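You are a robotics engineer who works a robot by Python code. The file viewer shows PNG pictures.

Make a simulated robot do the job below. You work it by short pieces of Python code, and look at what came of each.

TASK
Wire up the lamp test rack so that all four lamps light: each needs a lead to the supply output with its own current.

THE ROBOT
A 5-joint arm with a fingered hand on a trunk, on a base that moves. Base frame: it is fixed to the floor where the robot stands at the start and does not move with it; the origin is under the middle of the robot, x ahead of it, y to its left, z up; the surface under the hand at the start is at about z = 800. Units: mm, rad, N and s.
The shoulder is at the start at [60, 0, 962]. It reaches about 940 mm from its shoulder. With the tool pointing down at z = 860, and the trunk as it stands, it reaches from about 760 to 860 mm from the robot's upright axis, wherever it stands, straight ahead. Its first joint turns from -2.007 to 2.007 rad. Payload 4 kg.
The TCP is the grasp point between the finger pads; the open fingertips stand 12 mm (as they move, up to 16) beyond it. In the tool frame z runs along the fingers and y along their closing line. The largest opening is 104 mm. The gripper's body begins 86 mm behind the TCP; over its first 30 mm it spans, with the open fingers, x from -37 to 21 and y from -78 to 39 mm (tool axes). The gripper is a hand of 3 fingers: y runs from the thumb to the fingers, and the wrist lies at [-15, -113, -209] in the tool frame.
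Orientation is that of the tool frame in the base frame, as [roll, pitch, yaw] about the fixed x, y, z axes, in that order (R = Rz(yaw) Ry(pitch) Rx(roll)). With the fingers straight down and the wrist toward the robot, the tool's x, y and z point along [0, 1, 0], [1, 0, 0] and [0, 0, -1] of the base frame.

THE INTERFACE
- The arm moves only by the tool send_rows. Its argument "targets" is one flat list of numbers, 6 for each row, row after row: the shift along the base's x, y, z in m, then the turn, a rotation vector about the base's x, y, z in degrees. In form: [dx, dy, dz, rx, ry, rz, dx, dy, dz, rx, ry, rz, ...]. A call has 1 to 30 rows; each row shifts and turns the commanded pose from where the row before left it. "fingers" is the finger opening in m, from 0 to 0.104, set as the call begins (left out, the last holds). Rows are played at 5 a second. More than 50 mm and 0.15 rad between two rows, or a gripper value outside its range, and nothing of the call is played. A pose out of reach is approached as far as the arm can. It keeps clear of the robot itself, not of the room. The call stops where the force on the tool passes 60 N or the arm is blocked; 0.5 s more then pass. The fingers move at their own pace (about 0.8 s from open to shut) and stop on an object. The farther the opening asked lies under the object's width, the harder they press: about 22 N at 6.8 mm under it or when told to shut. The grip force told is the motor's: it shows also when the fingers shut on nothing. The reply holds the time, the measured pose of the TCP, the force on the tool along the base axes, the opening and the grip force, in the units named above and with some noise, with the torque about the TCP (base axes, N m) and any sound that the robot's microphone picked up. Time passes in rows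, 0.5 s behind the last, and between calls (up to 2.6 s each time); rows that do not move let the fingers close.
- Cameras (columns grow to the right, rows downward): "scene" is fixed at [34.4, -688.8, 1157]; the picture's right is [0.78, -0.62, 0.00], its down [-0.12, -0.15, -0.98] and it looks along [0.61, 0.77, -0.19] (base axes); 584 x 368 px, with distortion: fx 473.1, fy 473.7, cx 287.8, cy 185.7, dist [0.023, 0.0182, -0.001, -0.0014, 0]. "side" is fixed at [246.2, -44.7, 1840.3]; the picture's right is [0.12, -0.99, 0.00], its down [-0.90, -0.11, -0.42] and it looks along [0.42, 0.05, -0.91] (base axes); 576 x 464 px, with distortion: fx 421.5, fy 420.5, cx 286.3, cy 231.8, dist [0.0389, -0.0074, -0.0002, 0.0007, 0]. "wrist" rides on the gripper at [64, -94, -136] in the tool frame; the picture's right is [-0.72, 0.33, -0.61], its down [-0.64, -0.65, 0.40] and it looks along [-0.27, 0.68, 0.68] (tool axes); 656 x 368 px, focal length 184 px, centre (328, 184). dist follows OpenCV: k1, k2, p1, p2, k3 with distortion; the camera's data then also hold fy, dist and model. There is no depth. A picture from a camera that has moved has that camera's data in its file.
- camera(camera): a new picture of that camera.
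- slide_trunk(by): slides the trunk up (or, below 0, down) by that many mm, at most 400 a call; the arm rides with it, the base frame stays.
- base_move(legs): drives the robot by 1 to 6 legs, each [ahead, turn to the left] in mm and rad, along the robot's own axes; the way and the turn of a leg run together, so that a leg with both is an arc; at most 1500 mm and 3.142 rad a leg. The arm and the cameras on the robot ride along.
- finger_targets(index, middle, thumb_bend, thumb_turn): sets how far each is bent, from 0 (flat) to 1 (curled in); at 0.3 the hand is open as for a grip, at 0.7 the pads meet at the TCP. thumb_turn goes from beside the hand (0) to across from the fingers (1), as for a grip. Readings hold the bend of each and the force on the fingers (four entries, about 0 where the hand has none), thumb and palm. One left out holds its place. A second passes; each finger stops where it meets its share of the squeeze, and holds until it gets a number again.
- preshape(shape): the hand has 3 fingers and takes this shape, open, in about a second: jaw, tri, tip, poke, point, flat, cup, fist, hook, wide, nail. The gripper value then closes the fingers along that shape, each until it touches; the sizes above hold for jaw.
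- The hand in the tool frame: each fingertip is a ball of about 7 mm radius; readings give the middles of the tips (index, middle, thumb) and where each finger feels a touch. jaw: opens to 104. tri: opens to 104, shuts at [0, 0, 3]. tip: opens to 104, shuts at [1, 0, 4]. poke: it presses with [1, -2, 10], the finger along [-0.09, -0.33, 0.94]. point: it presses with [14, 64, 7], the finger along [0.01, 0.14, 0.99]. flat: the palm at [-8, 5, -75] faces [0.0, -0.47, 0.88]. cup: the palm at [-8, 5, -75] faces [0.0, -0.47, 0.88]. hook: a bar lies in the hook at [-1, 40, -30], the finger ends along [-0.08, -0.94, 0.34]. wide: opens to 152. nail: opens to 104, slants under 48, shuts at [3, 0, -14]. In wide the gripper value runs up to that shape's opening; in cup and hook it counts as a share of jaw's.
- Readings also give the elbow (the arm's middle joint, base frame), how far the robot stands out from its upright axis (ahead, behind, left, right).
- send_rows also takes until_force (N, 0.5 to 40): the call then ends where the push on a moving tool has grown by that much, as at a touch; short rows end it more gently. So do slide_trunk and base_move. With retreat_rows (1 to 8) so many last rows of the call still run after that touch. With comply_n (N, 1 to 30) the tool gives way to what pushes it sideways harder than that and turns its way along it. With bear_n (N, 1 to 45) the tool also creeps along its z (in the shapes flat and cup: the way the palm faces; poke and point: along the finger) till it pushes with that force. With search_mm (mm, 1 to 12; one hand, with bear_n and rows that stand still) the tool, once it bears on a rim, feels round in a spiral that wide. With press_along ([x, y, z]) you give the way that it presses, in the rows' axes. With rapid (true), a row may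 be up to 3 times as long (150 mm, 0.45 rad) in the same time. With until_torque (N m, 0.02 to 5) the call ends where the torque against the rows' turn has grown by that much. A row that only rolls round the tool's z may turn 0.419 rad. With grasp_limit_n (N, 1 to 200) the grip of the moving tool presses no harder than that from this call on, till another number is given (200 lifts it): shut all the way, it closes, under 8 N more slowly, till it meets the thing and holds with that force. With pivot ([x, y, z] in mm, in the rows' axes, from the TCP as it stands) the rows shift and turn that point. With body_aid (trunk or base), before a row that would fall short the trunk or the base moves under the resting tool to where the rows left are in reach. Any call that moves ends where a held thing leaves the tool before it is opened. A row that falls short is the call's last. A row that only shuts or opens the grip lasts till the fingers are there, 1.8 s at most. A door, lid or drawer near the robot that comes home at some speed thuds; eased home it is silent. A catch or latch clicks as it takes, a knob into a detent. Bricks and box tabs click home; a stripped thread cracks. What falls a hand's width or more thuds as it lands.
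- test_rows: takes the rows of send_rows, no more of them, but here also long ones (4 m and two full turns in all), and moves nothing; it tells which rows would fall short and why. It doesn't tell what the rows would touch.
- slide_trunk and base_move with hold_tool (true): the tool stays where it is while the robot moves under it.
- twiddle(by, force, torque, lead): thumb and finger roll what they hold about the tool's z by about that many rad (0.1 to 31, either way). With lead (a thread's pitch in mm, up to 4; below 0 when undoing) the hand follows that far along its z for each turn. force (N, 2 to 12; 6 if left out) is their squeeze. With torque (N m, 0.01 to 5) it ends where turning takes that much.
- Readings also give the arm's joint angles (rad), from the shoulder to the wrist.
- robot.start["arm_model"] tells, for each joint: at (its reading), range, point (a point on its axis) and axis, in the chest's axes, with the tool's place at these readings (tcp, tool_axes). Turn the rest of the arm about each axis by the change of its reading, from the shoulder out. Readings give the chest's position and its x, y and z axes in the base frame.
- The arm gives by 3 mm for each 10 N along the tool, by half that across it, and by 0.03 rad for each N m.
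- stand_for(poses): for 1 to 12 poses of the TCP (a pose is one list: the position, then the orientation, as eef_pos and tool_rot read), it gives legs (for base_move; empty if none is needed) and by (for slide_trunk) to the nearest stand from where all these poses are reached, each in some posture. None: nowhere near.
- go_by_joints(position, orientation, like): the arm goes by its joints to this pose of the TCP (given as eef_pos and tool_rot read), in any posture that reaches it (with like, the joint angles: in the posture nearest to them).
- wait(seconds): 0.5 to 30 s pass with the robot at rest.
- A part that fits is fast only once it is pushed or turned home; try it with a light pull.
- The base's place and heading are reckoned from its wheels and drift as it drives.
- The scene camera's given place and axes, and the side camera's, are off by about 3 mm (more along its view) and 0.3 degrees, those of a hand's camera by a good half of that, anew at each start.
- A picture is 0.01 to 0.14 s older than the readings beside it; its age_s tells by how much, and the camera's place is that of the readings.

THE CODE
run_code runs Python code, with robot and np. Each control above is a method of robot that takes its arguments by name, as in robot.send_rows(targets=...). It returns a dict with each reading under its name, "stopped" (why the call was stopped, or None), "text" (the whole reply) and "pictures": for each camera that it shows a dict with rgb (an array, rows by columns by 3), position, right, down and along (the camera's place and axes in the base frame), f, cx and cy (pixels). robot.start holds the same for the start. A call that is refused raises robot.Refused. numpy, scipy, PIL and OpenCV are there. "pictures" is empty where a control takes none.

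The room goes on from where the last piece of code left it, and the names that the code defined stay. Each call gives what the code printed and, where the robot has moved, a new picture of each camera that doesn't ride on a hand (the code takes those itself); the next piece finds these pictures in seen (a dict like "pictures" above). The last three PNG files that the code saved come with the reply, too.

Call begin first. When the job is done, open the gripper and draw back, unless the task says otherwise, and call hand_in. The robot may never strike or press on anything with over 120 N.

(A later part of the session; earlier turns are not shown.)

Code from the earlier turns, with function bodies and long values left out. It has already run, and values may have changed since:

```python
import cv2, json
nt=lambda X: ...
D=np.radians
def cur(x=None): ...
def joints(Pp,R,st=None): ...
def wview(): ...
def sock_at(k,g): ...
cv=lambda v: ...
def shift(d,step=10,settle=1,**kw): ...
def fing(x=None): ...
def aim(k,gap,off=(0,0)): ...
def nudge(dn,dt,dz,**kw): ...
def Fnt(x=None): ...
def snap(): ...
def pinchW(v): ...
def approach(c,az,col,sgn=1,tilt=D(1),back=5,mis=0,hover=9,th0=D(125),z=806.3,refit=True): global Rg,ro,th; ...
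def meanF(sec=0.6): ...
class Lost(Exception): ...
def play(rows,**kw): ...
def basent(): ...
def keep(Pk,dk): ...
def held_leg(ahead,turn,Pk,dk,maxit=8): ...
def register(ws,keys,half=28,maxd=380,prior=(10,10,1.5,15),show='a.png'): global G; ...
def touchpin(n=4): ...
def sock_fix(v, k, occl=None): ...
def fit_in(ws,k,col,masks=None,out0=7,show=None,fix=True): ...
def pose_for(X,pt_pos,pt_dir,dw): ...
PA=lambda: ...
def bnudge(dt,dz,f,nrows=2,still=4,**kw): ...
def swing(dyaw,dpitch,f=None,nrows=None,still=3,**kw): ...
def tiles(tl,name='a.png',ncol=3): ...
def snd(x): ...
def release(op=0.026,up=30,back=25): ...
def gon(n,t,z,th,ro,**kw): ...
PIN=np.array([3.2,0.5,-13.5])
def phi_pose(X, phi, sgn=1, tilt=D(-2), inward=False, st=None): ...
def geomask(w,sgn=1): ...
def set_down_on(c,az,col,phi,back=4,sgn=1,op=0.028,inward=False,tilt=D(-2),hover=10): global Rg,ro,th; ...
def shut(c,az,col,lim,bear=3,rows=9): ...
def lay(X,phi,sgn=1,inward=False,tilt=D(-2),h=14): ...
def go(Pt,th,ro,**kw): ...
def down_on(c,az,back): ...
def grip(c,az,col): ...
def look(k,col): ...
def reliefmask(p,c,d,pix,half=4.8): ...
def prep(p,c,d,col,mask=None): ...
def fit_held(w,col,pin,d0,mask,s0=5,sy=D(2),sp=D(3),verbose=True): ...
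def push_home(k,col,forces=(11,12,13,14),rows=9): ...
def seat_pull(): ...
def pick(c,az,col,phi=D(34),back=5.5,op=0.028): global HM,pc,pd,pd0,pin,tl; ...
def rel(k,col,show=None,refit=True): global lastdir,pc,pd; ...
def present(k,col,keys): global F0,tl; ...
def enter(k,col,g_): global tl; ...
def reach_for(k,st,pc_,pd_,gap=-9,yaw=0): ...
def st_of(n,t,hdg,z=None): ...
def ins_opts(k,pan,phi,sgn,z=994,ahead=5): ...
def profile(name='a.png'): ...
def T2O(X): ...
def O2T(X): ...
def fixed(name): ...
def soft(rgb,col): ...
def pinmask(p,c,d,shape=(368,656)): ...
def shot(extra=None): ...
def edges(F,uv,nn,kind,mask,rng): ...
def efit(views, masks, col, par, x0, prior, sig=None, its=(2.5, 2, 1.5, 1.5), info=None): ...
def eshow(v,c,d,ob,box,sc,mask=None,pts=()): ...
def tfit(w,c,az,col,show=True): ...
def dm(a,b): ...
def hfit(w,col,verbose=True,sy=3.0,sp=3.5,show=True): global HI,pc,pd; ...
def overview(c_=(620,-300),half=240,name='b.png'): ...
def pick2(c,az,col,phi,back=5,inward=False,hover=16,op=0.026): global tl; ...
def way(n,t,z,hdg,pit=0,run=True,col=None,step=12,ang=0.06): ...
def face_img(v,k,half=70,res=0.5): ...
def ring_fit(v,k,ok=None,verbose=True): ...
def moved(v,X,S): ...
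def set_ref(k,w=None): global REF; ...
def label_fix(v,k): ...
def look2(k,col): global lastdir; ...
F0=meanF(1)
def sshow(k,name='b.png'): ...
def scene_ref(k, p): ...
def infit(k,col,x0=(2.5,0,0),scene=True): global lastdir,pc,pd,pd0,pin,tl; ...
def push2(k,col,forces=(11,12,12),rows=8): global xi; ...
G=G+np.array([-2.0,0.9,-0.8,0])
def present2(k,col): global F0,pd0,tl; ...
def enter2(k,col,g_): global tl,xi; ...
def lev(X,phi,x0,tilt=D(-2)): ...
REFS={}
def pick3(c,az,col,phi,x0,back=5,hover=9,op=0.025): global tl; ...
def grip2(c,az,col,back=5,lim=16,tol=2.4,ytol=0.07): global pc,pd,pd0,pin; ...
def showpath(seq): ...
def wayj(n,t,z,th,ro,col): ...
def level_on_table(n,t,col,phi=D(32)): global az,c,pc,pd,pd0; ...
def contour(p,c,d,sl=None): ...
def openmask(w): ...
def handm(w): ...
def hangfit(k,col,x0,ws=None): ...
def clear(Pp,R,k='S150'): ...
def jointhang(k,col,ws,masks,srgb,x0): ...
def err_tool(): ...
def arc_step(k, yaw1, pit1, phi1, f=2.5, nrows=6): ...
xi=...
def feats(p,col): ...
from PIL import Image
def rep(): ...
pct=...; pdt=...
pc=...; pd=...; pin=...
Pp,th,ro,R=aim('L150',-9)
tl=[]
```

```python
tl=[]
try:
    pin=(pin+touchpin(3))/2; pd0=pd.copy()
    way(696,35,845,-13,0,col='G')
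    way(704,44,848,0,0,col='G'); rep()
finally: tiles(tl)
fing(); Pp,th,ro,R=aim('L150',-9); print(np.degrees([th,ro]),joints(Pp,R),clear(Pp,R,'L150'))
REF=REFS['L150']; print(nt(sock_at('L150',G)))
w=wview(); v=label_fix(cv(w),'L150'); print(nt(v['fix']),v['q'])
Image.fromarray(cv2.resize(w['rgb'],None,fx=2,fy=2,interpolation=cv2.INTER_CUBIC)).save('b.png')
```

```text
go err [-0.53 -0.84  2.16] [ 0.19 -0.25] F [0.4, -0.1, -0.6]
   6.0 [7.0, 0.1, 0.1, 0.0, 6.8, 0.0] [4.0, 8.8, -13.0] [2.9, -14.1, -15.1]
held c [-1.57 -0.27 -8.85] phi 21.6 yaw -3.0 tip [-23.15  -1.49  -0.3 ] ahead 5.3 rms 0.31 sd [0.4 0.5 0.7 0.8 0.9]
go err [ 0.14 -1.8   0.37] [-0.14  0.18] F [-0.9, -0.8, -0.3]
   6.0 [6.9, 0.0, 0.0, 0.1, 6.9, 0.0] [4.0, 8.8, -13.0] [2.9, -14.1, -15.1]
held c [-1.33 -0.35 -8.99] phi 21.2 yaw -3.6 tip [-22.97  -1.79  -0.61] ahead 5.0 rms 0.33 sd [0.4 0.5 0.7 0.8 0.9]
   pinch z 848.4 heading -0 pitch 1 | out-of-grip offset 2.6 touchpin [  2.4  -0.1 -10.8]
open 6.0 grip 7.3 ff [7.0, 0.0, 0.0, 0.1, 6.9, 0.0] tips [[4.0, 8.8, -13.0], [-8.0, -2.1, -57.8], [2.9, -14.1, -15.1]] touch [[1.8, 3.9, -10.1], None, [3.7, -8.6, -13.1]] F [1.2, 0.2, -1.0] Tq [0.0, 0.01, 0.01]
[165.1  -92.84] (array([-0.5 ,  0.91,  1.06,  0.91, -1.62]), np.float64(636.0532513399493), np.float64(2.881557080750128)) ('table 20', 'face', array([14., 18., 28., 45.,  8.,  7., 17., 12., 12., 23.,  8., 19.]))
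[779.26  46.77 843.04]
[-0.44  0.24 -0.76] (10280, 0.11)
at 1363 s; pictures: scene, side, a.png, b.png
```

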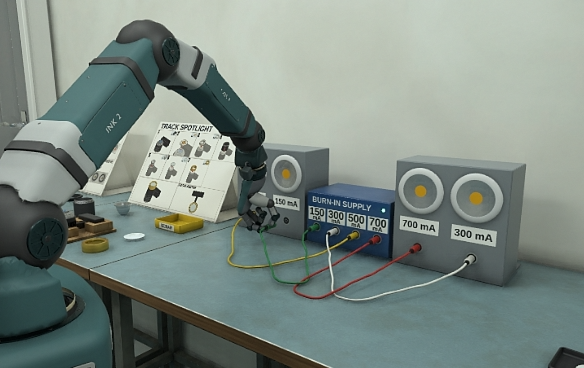

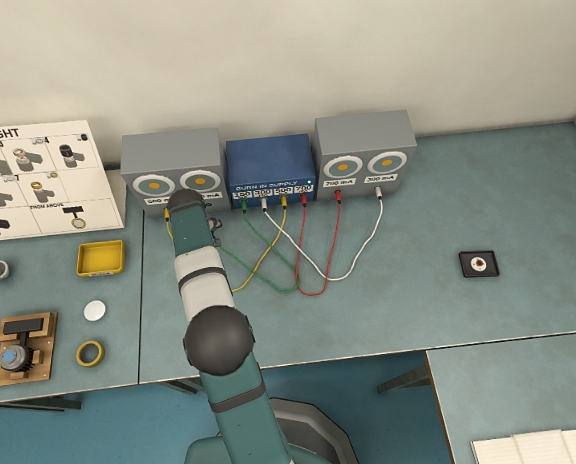

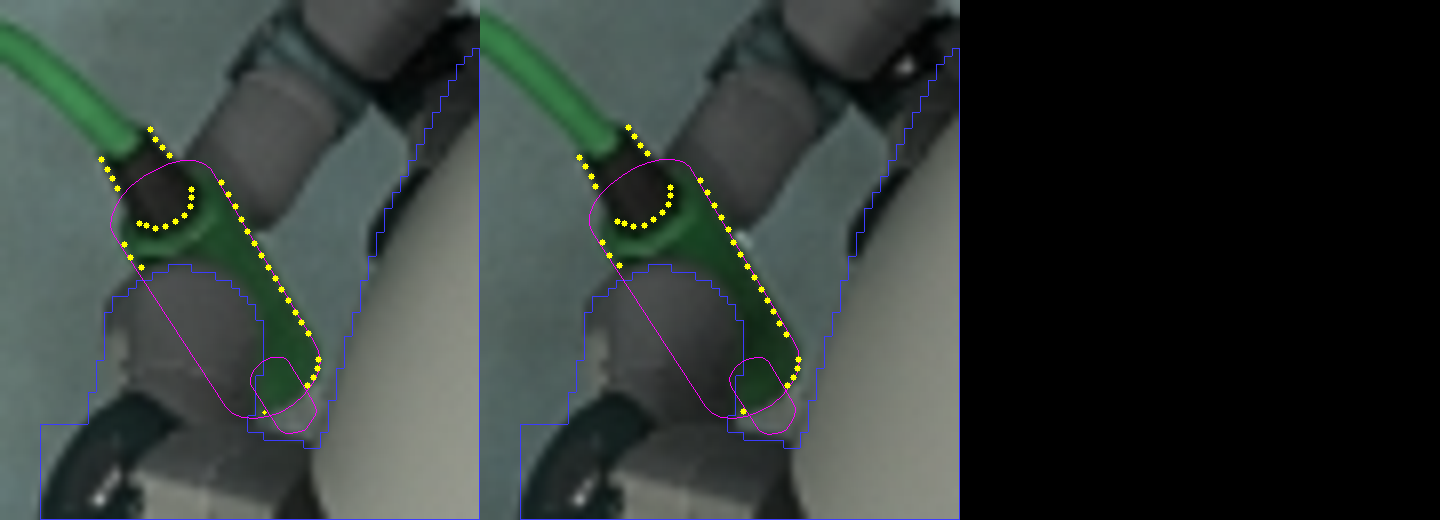

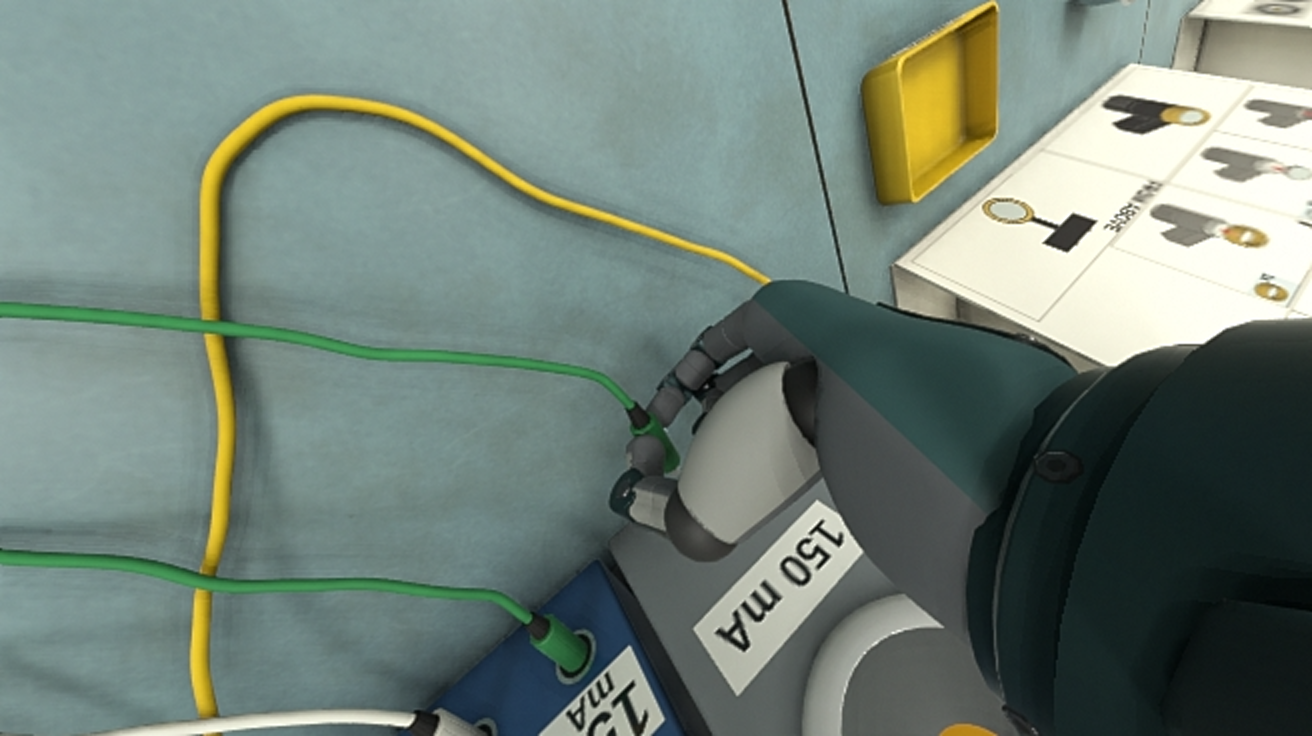

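```python
r_=present2('L150','G'); print(r_, F0, clear(*cur(),'L150')); sshow('L150')
```

```text
reach 636 tilt 36
go err [-1.65  1.7  -1.3 ] [ 0.07 -0.06] F [0.3, -0.2, -1.0]
gap 32.8 sock-tip t -0.8 z -0.9 | if on face: t -7.1 z 34.6 | fix [-0.3  0.  -0.5] (9693, 0.13) | yaw 0.4 pitch -0.1 | tip tool [-23.   -1.7  -0.7] ahead 5.0
go err [ 0.44 -0.49  0.4 ] [0.13 0.14] F [0.0, 0.0, 0.6]
gap 13.6 sock-tip t 2.3 z 0.5 | if on face: t -0.2 z 15.1 | fix [-0.2 -0.4 -0.3] (6068, 0.14) | yaw -0.1 pitch -0.0 | tip tool [-23.   -1.7  -0.7] ahead 4.9
gap 8.4 sock-tip t 0.1 z 0.3 | if on face: t -1.4 z 9.4 | fix [-0.4  0.8 -0.6] (5185, 0.21) | yaw 0.1 pitch -0.1 | tip tool [-22.9  -1.6  -0.7] ahead 4.9
gap 2.7 sock-tip t 0.5 z -0.0 | if on face: t -0.0 z 2.9 | fix [-0.2  0.7 -0.4] (4128, 0.35) | yaw -0.2 pitch -0.1 | tip tool [-22.9  -1.8  -0.7] ahead 4.9
open 6.0 grip 6.6 ff [7.0, 0.0, 0.1, 0.0, 6.9, 0.0] tips [[4.0, 8.8, -13.0], [-8.0, -2.1, -57.8], [2.9, -14.1, -15.1]] touch [[1.4, 3.6, -10.0], None, [2.8, -7.4, -12.6]] F [0.3, 0.3, -0.4] Tq [0.01, -0.03, -0.02]
(np.float64(2.7002230033891705), np.float64(0.4849203549172491), np.float64(-0.04751870305915418)) [ 0.36  0.22 -0.4 ] ('table 21', 'face', array([25., 29., 39., 56., 19., 18., 28., 24., 24., 34., 20., 30.]))
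at 1368 s; pictures: scene, side, a.png, b.png
```

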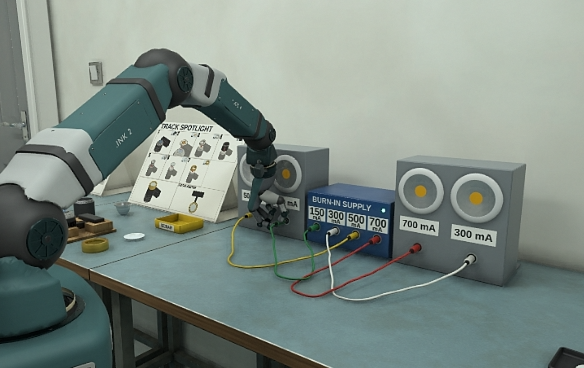

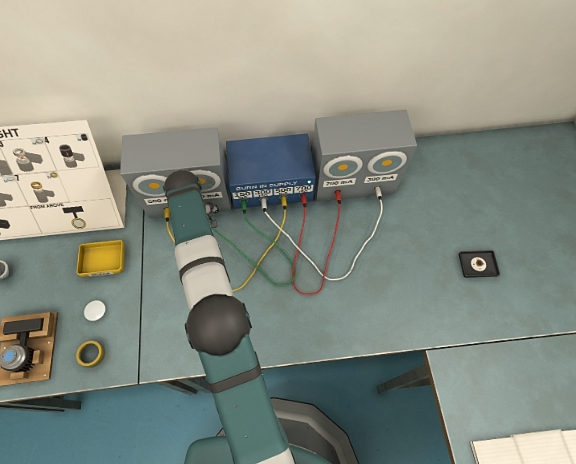

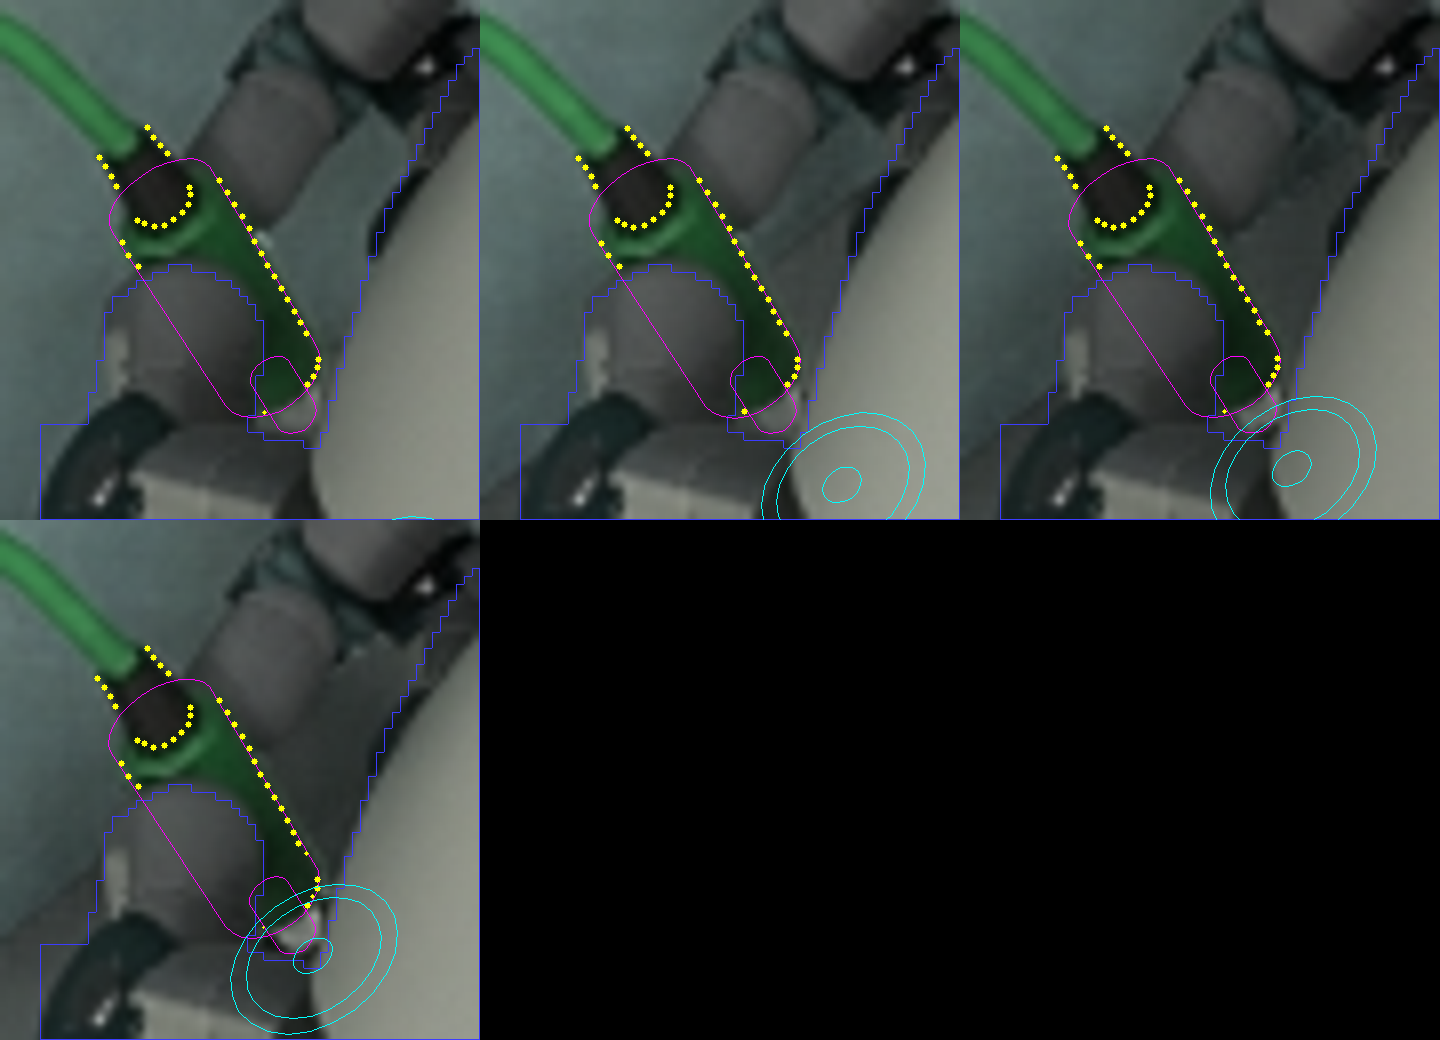

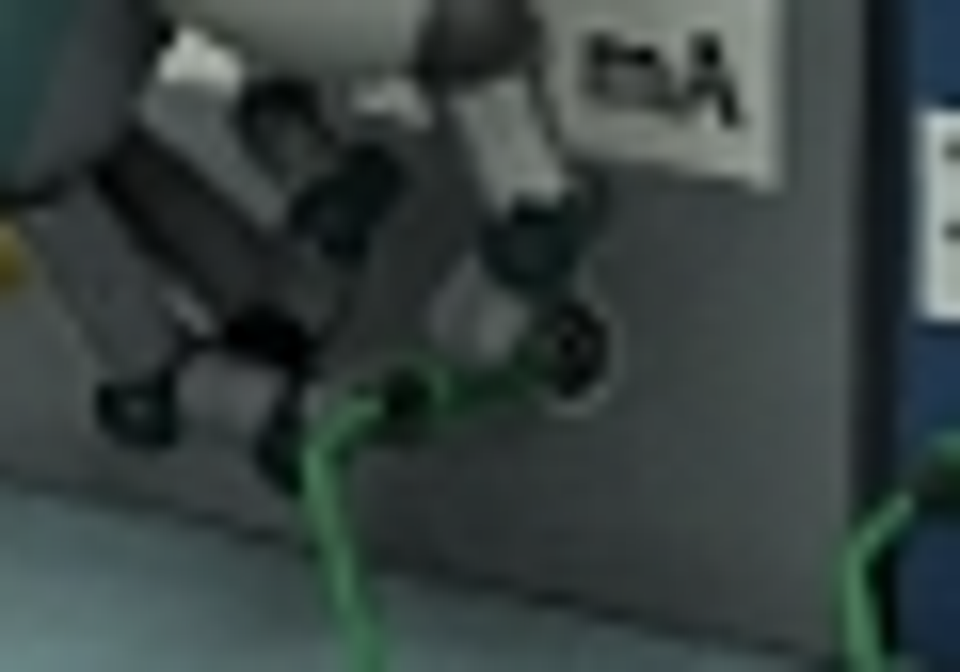

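```python
enter2('L150','G',r_[0]); print(clear(*cur(),'L150'))
```

```text
STOP stopped in row 10: the force on the tool changed by as much as was asked; the commanded po
open 5.9 grip 14.4 ff [13.2, 0.1, 0.1, 0.0, 14.7, 0.0] tips [[3.3, 9.5, -12.9], [-7.9, -1.4, -59.0], [2.9, -14.1, -15.1]] touch [[1.1, 3.8, -9.9], None, [1.1, -8.7, -9.9]] F [-0.3, -1.9, -0.3] Tq [0.01, -0.01, -0.05]
[-1.11 -1.99  0.6 ] [ 3.22  0.56 -0.7 ]
gap -0.9 sock-tip t 1.0 z 0.1 | if on face: t 1.1 z -0.8 | fix [-0.2  0.2 -0.3] (3841, 0.44) | yaw -3.6 pitch -0.1 | tip tool [-22.4  -3.   -0. ] ahead 4.8
in 1.1 yaw -3.2 pitch 0.6 [-0.6 -0.1 -0.2] sd [0.7 0.6 1.4] rms 0.33
   phi 22.5 ahead 5.1
('table 20', 'face', array([22., 26., 36., 53., 16., 15., 25., 21., 20., 31., 16., 27.]))
at 1371 s; pictures: scene, side, a.png
```

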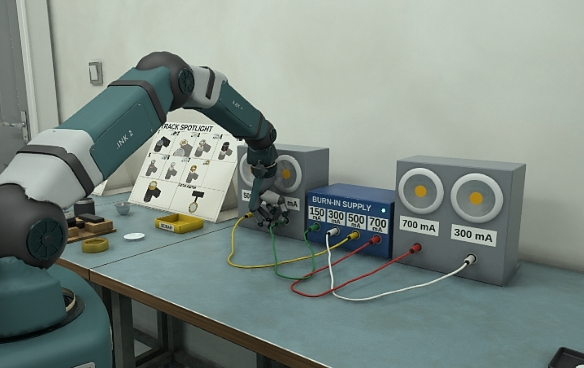

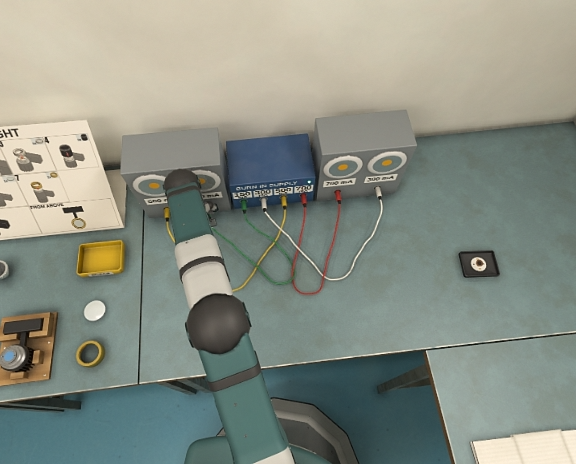

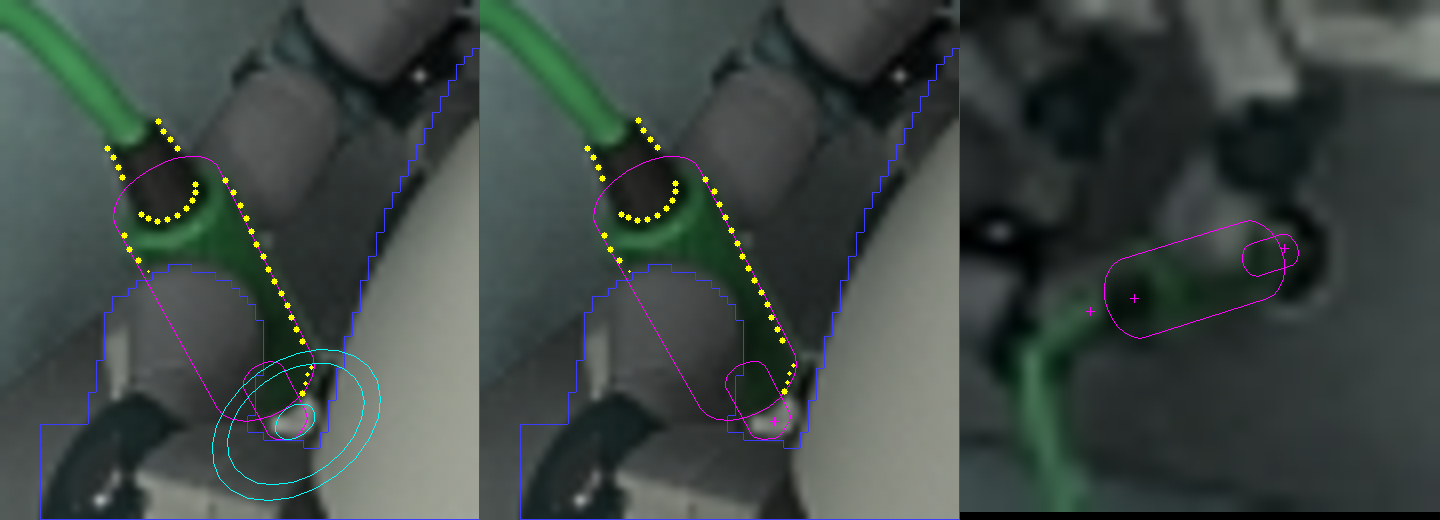

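```python
tl=[]
try:
    nudge(0,-1.6,0.2,settle=2); print((meanF()-F0).round(1)); fing(); xi=infit('L150','G',tuple(xi[:3]))
    p0=cur()[0]; x=play([[0]*6]*6,bear_n=3,press_along=PA()); print(snd(x),(Fnt()-F0).round(1),'moved',nt(cur()[0]-p0).round(1)); fing(); xi=infit('L150','G',(xi[0]+0.5,xi[1],xi[2]))
finally: tiles(tl)
print(clear(*cur(),'L150'))
```

```text
[-3.2 -1.1  0.8]
open 6.2 grip 16.3 ff [12.2, 0.0, 0.1, 0.0, 13.9, 0.0] tips [[3.3, 9.5, -12.9], [-7.9, -1.4, -59.0], [2.9, -14.1, -15.1]] touch [[1.4, 4.3, -9.6], None, [1.3, -9.1, -9.7]] F [-2.5, -1.5, 0.4] Tq [0.02, -0.03, 0.0]
in 1.4 yaw -0.3 pitch 0.5 [-0.6 -0.1 -0.2] sd [0.8 0.6 1.5] rms 0.31
   phi 20.9 ahead 5.0
[] [-2.6 -2.6  3.1] moved [ 3.1 -0.8  2.9]
open 5.6 grip 15.8 ff [14.4, 0.0, 0.0, 0.1, 18.5, 0.0] tips [[10.5, 7.4, -14.0], [-7.9, -1.4, -59.0], [3.6, -12.6, -14.4]] touch [[9.6, 4.5, -13.6], None, [4.5, -8.1, -12.6]] F [-1.6, -2.9, 2.7] Tq [0.07, -0.09, -0.01]
in 1.1 yaw 2.2 pitch -2.4 [-0.6 -0.   0.1] sd [0.8 0.6 1.5] rms 0.29
   phi 21.8 ahead 2.7
('table 23', 'face', array([19., 22., 32., 49., 13., 11., 22., 17., 17., 28., 14., 25.]))
at 1375 s; pictures: scene, side, a.png
```

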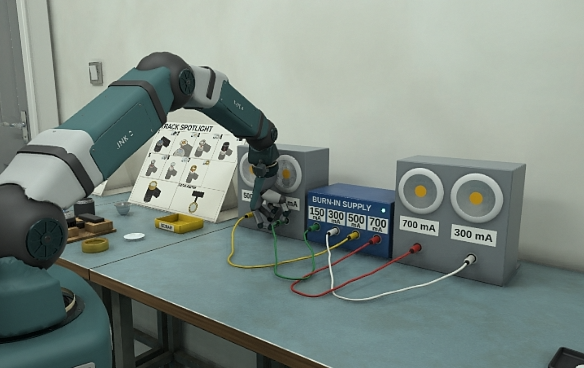

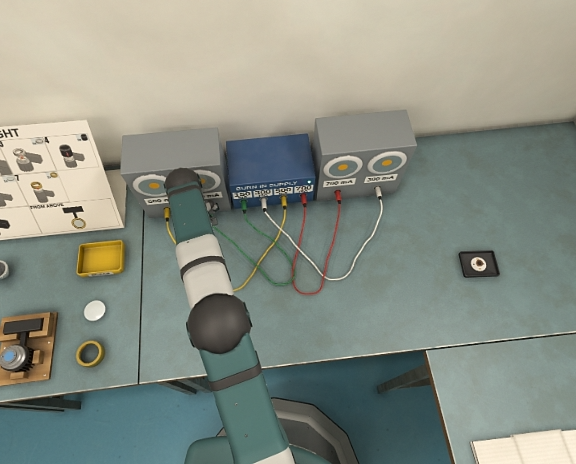

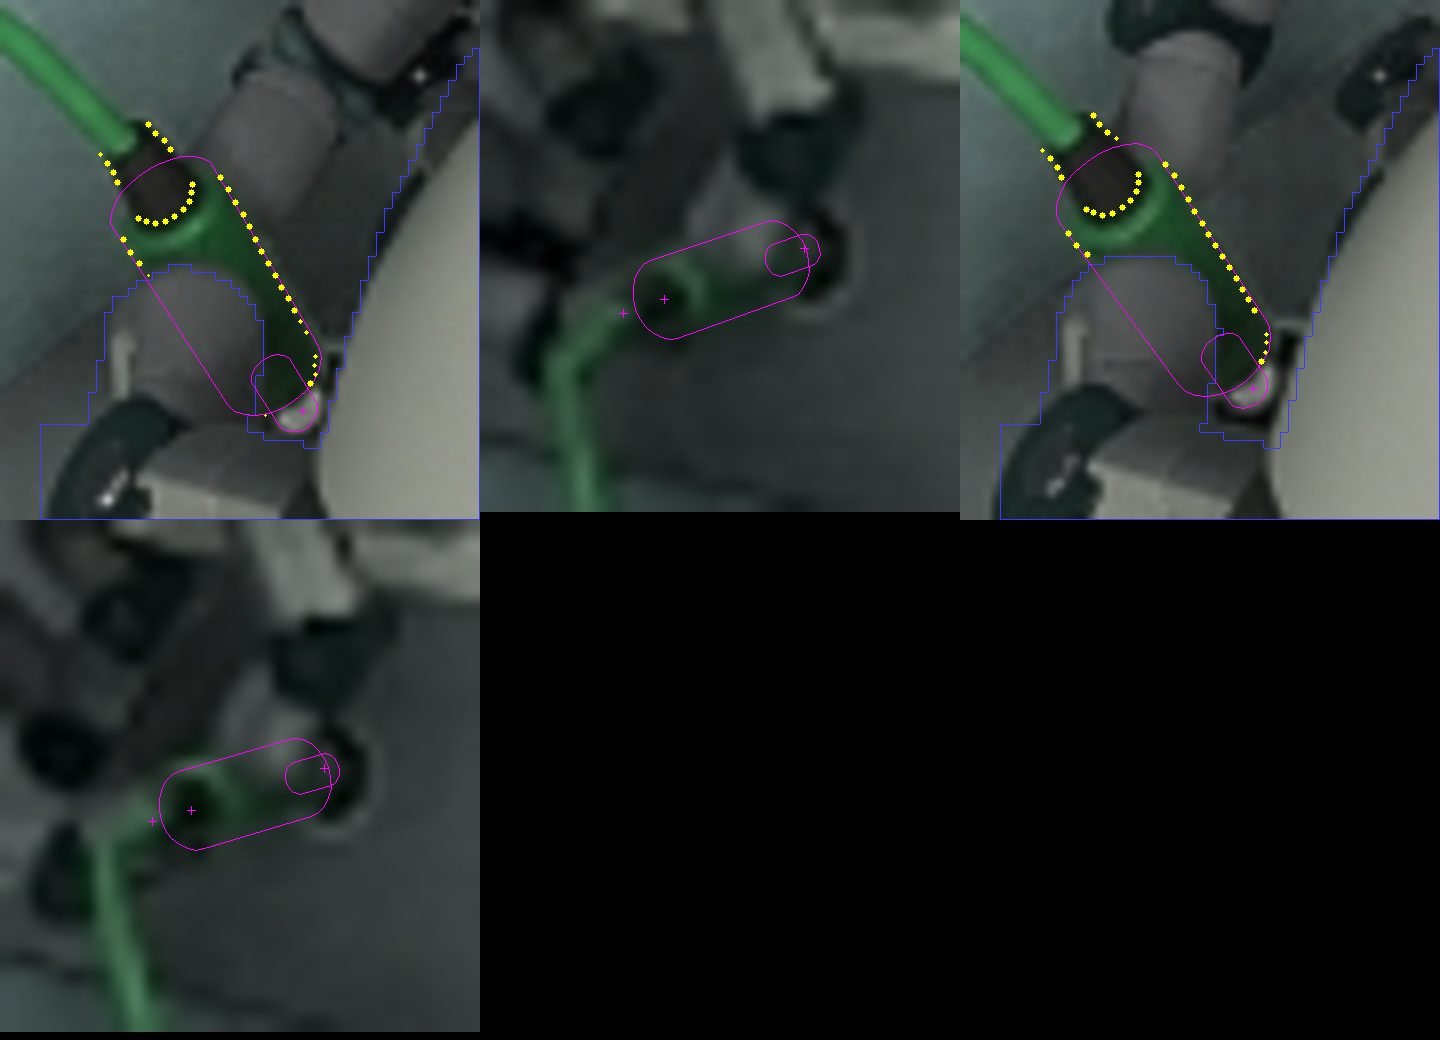

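```python
tl=[]
try:
    play([[0]*6]*3,fingers=0.0,grasp_limit_n=10); print((meanF()-F0).round(1)); fing(); xi=infit('L150','G',tuple(xi[:3]))
finally: tiles(tl)
print(clear(*cur(),'L150'), pc, pd)
```

```text
[-2.5 -0.5 -1.8]
open 5.7 grip 10.1 ff [11.0, 0.1, 0.1, 0.0, 9.1, 0.0] tips [[3.2, 8.5, -13.1], [-7.9, -1.4, -59.0], [3.6, -12.6, -14.4]] touch [[1.9, 5.0, -11.0], None, [4.1, -7.7, -13.6]] F [-2.0, -0.8, -2.2] Tq [-0.05, 0.03, 0.05]
in 2.5 yaw -2.7 pitch 2.6 [-0.6 -0.   0.3] sd [0.7 0.6 1.6] rms 0.33
   phi 20.5 ahead 4.3
('table 20', 'face', array([19., 23., 33., 50., 13., 12., 22., 18., 18., 29., 14., 24.])) [-0.87  0.83 -9.49] [-0.93 -0.12  0.35]
at 1376 s; pictures: scene, side, a.png
```

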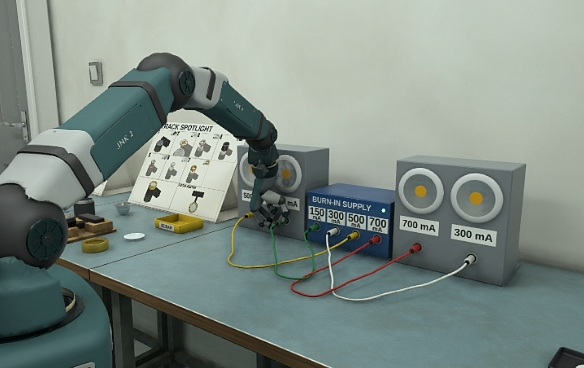

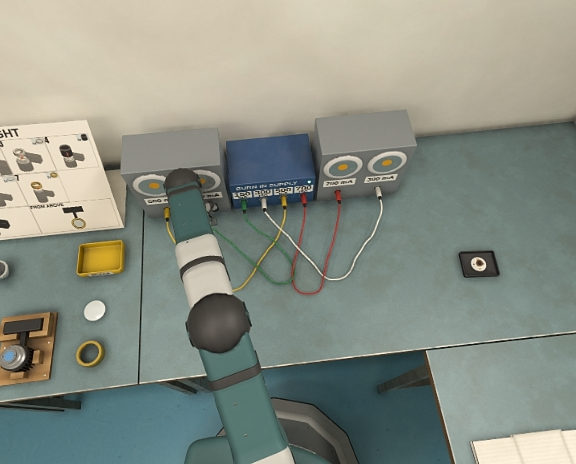

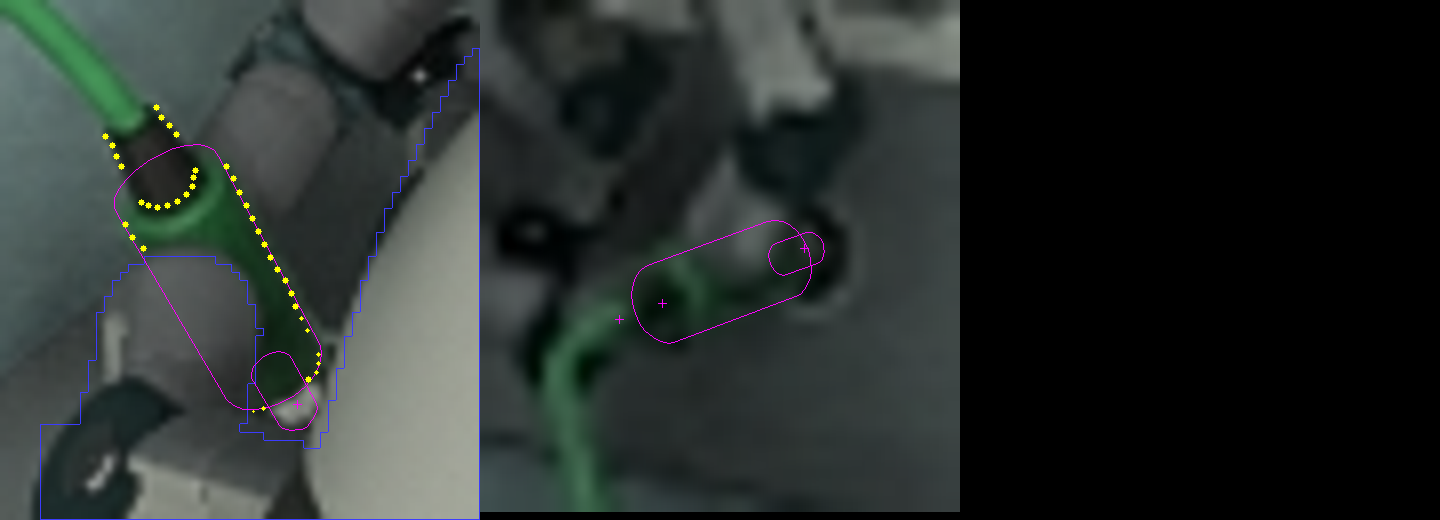

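```python
tl=[]
try:
    pin=np.array([3.2,0.6,-11.6]); pd=dm(D(21),D(-4.5))
    dt,pcn=arc_step('L150',-0.5,1.5,27,f=3.0,nrows=6); pd,pc=dt,pcn
    print((Fnt()-F0).round(1)); fing(); xi=infit('L150','G',(2.5,-0.5,1.5))
finally: tiles(tl)
print(clear(*cur(),'L150'), pc, pd)
```

```text
('table 19', 'face', array([20., 24., 35., 57., 16., 15., 31., 18., 19., 33., 27., 47.]))
[-2.8 -0.9 -1.1]
open 5.9 grip 10.4 ff [9.9, 0.0, 0.1, 0.1, 9.5, 0.1] tips [[3.2, 8.5, -13.1], [-7.9, -1.4, -59.0], [3.6, -12.6, -14.4]] touch [[1.7, 5.2, -9.5], None, [2.7, -6.8, -12.2]] F [-2.2, -1.2, -1.5] Tq [-0.01, -0.01, 0.01]
in 2.7 yaw -2.0 pitch 1.9 [-0.7 -0.1 -0.1] sd [0.7 0.7 1.4] rms 0.33
   phi 27.6 ahead 3.9
('table 20', 'face', array([19., 23., 35., 57., 16., 15., 31., 18., 19., 33., 27., 47.])) [ 0.07  0.79 -9.  ] [-0.88 -0.1   0.46]
at 1378 s; pictures: scene, side, a.png
```

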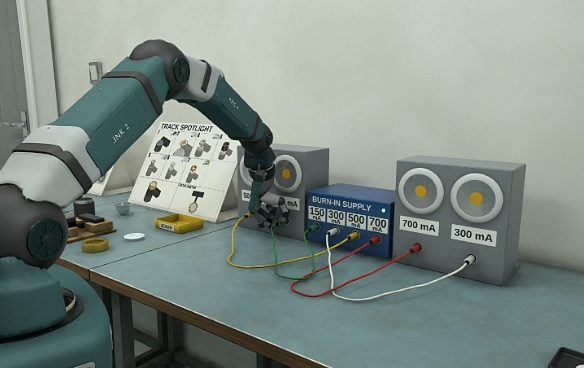

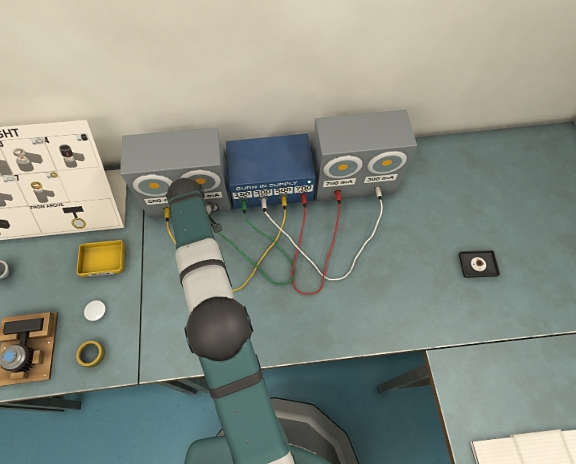

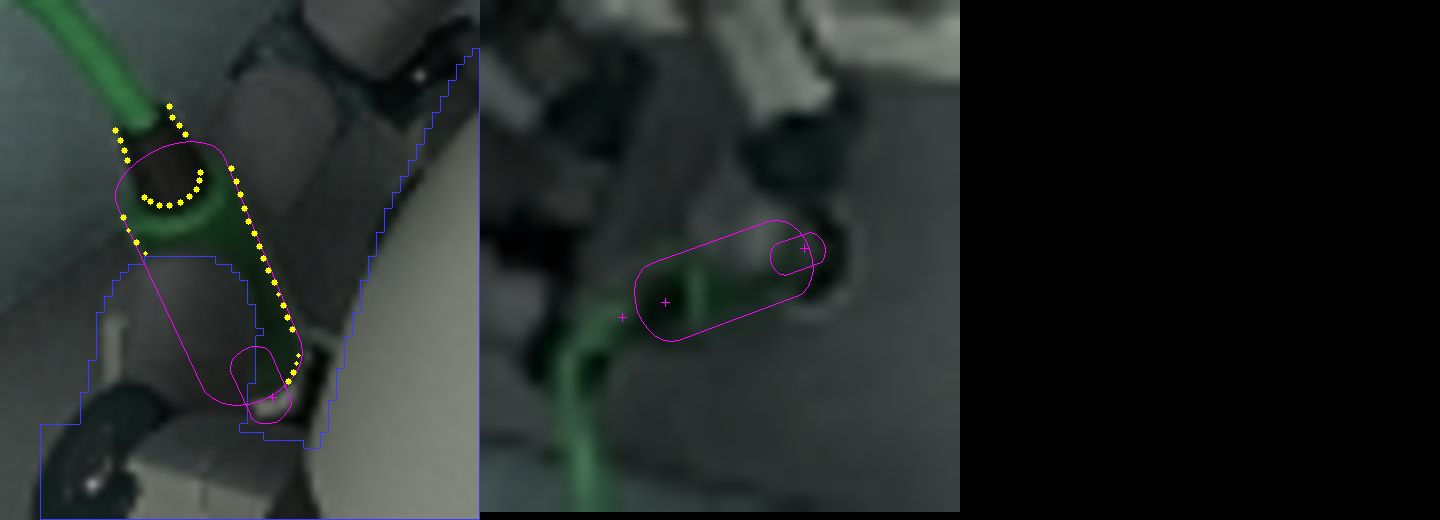

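```python
tl=[]
try:
    swing(1.6,0,3.5,still=2); xi=infit('L150','G',tuple(xi[:3]))
    ok=push2('L150','G',(5.5,7.5),rows=6); print(ok)
finally: tiles(tl)
print(clear(*cur(),'L150'))
```

```text
in 2.5 yaw 0.1 pitch 1.9 [-0.9 -0.1 -0.1] sd [0.8 0.7 1.4] rms 0.33
   phi 27.4 ahead 3.6
[] [-4.  -0.2 -1. ] moved [ 1.9 -0.7 -0.1] 6.0 [9.9, 0.0, 0.0, 0.1, 9.6, 0.1] [[3.2, 8.5, -13.1], [-7.9, -1.4, -59.0], [3.6, -12.6, -14.4]] [[1.4, 4.7, -9.6], None, [2.9, -7.7, -12.7]]
in 3.0 yaw 0.2 pitch 2.0 [-0.6 -0.1 -0.1] sd [0.8 0.7 1.4] rms 0.31
   phi 27.4 ahead 3.4
[] [-7.3 -0.9 -0.4] moved [0.4 0.4 0.1] 6.0 [10.0, 0.1, 0.1, 0.0, 10.1, 0.0] [[3.2, 8.5, -13.1], [-7.9, -1.4, -59.0], [3.6, -12.6, -14.4]] [[2.1, 3.7, -9.5], None, [3.4, -7.7, -10.8]]
in 3.2 yaw -0.9 pitch 2.0 [-0.6 -0.1 -0. ] sd [0.8 0.7 1.4] rms 0.34
   phi 28.0 ahead 3.3
False
('table 19', 'face', array([17., 21., 34., 56., 13., 13., 30., 15., 15., 30., 26., 46.]))
at 1382 s; pictures: scene, side, a.png
```

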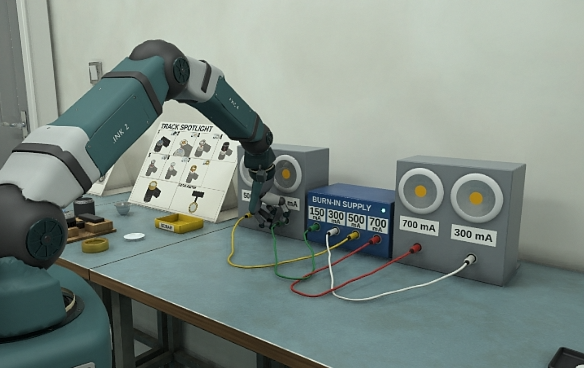

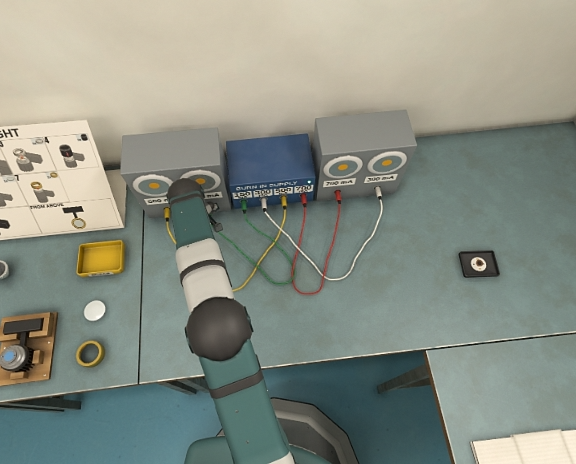

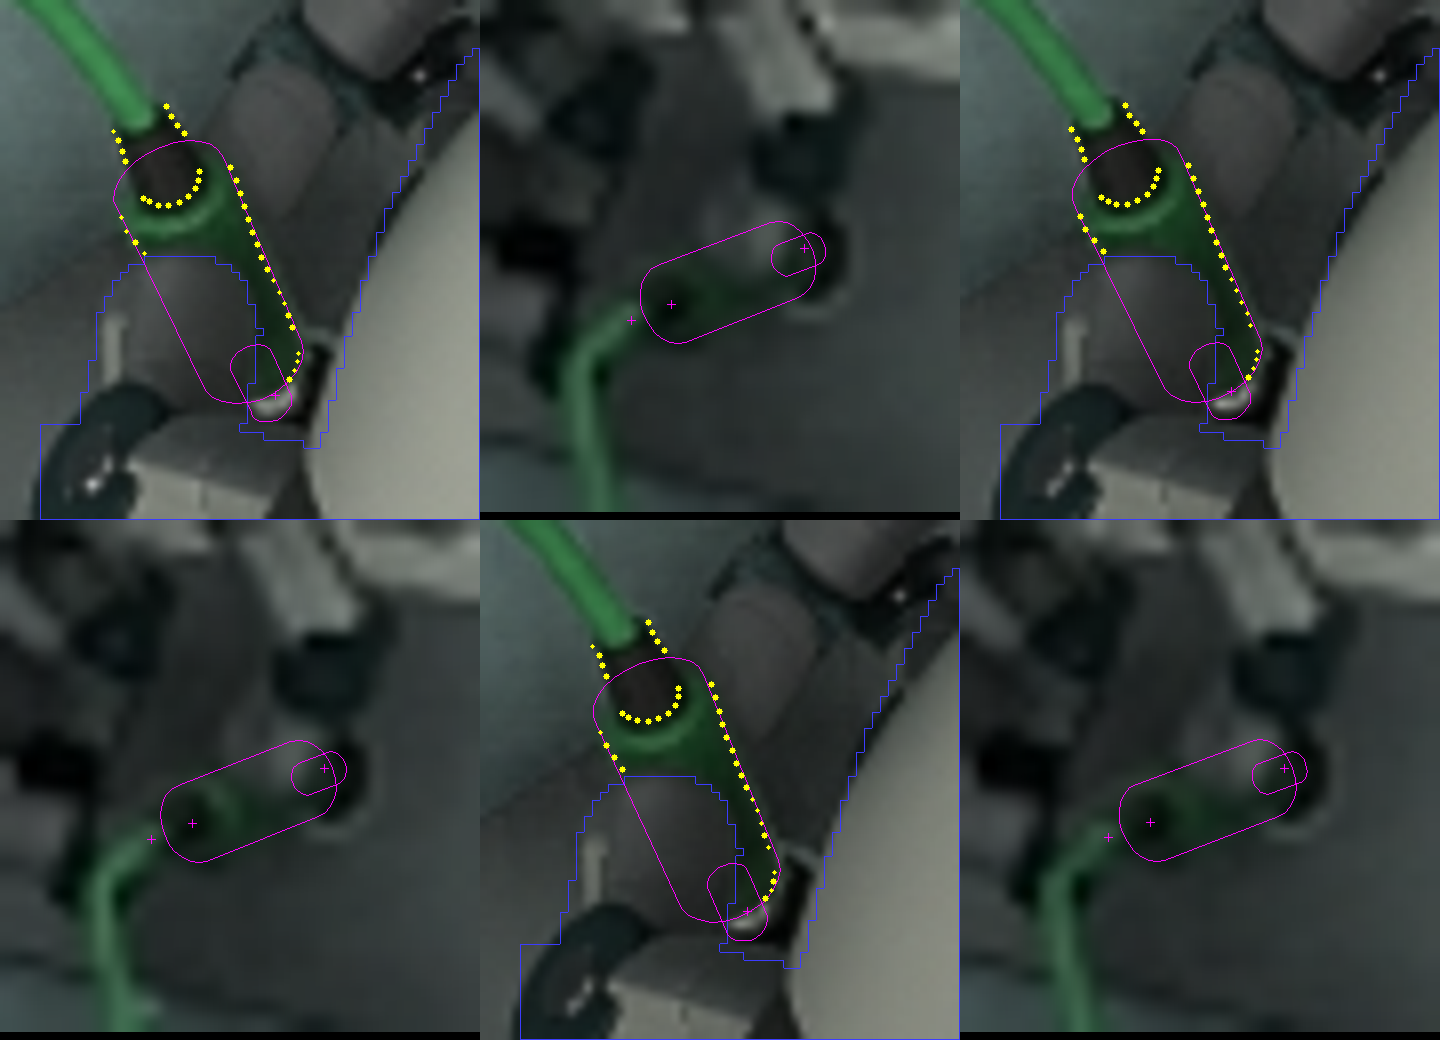

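```python
tl=[]
try:
    play([[0]*6]*2,fingers=0.0,grasp_limit_n=11.5,bear_n=7,press_along=PA()); fing()
    ok=push2('L150','G',(10,11.5),rows=7); print(ok)
finally: tiles(tl)
print(clear(*cur(),'L150'))
```

```text
open 6.7 grip 11.5 ff [12.7, 0.0, 0.1, 0.1, 12.7, 0.0] tips [[2.8, 8.7, -12.5], [-7.9, -1.4, -59.0], [3.6, -12.6, -14.4]] touch [[-0.4, 4.3, -10.5], None, [1.5, -8.2, -10.9]] F [-6.4, -1.8, -1.6] Tq [-0.02, -0.04, 0.0]
[] [-9.   0.5 -1.7] moved [-0.1  0.8  0. ] 7.1 [13.7, 0.0, 0.1, 0.2, 13.0, 0.1] [[2.6, 9.8, -13.6], [-7.9, -1.4, -59.0], [3.6, -12.6, -14.4]] [[-0.5, 4.3, -9.9], None, [2.2, -8.1, -11.5]]
in 4.3 yaw -1.3 pitch 0.3 [-0.5 -0.1 -0.1] sd [0.8 0.7 1.5] rms 0.34
   phi 29.5 ahead 2.6
[] [-9.7 -0.3 -0.2] moved [ 3.1 -0.4  0.8] 6.4 [12.6, 0.0, 0.1, 0.0, 12.4, 0.0] [[3.0, 9.3, -12.9], [-7.9, -1.4, -59.0], [2.5, -14.8, -14.9]] [[-0.7, 3.7, -9.0], None, [0.9, -7.6, -11.2]]
in 5.2 yaw -1.2 pitch -0.5 [-0.3 -0.1 -0.2] sd [0.9 0.7 1.7] rms 0.37
   phi 30.1 ahead 0.9
False
('table 20', 'face', array([14., 18., 30., 53., 10., 10., 26., 12., 12., 27., 22., 42.]))
at 1386 s; pictures: scene, side, a.png
```

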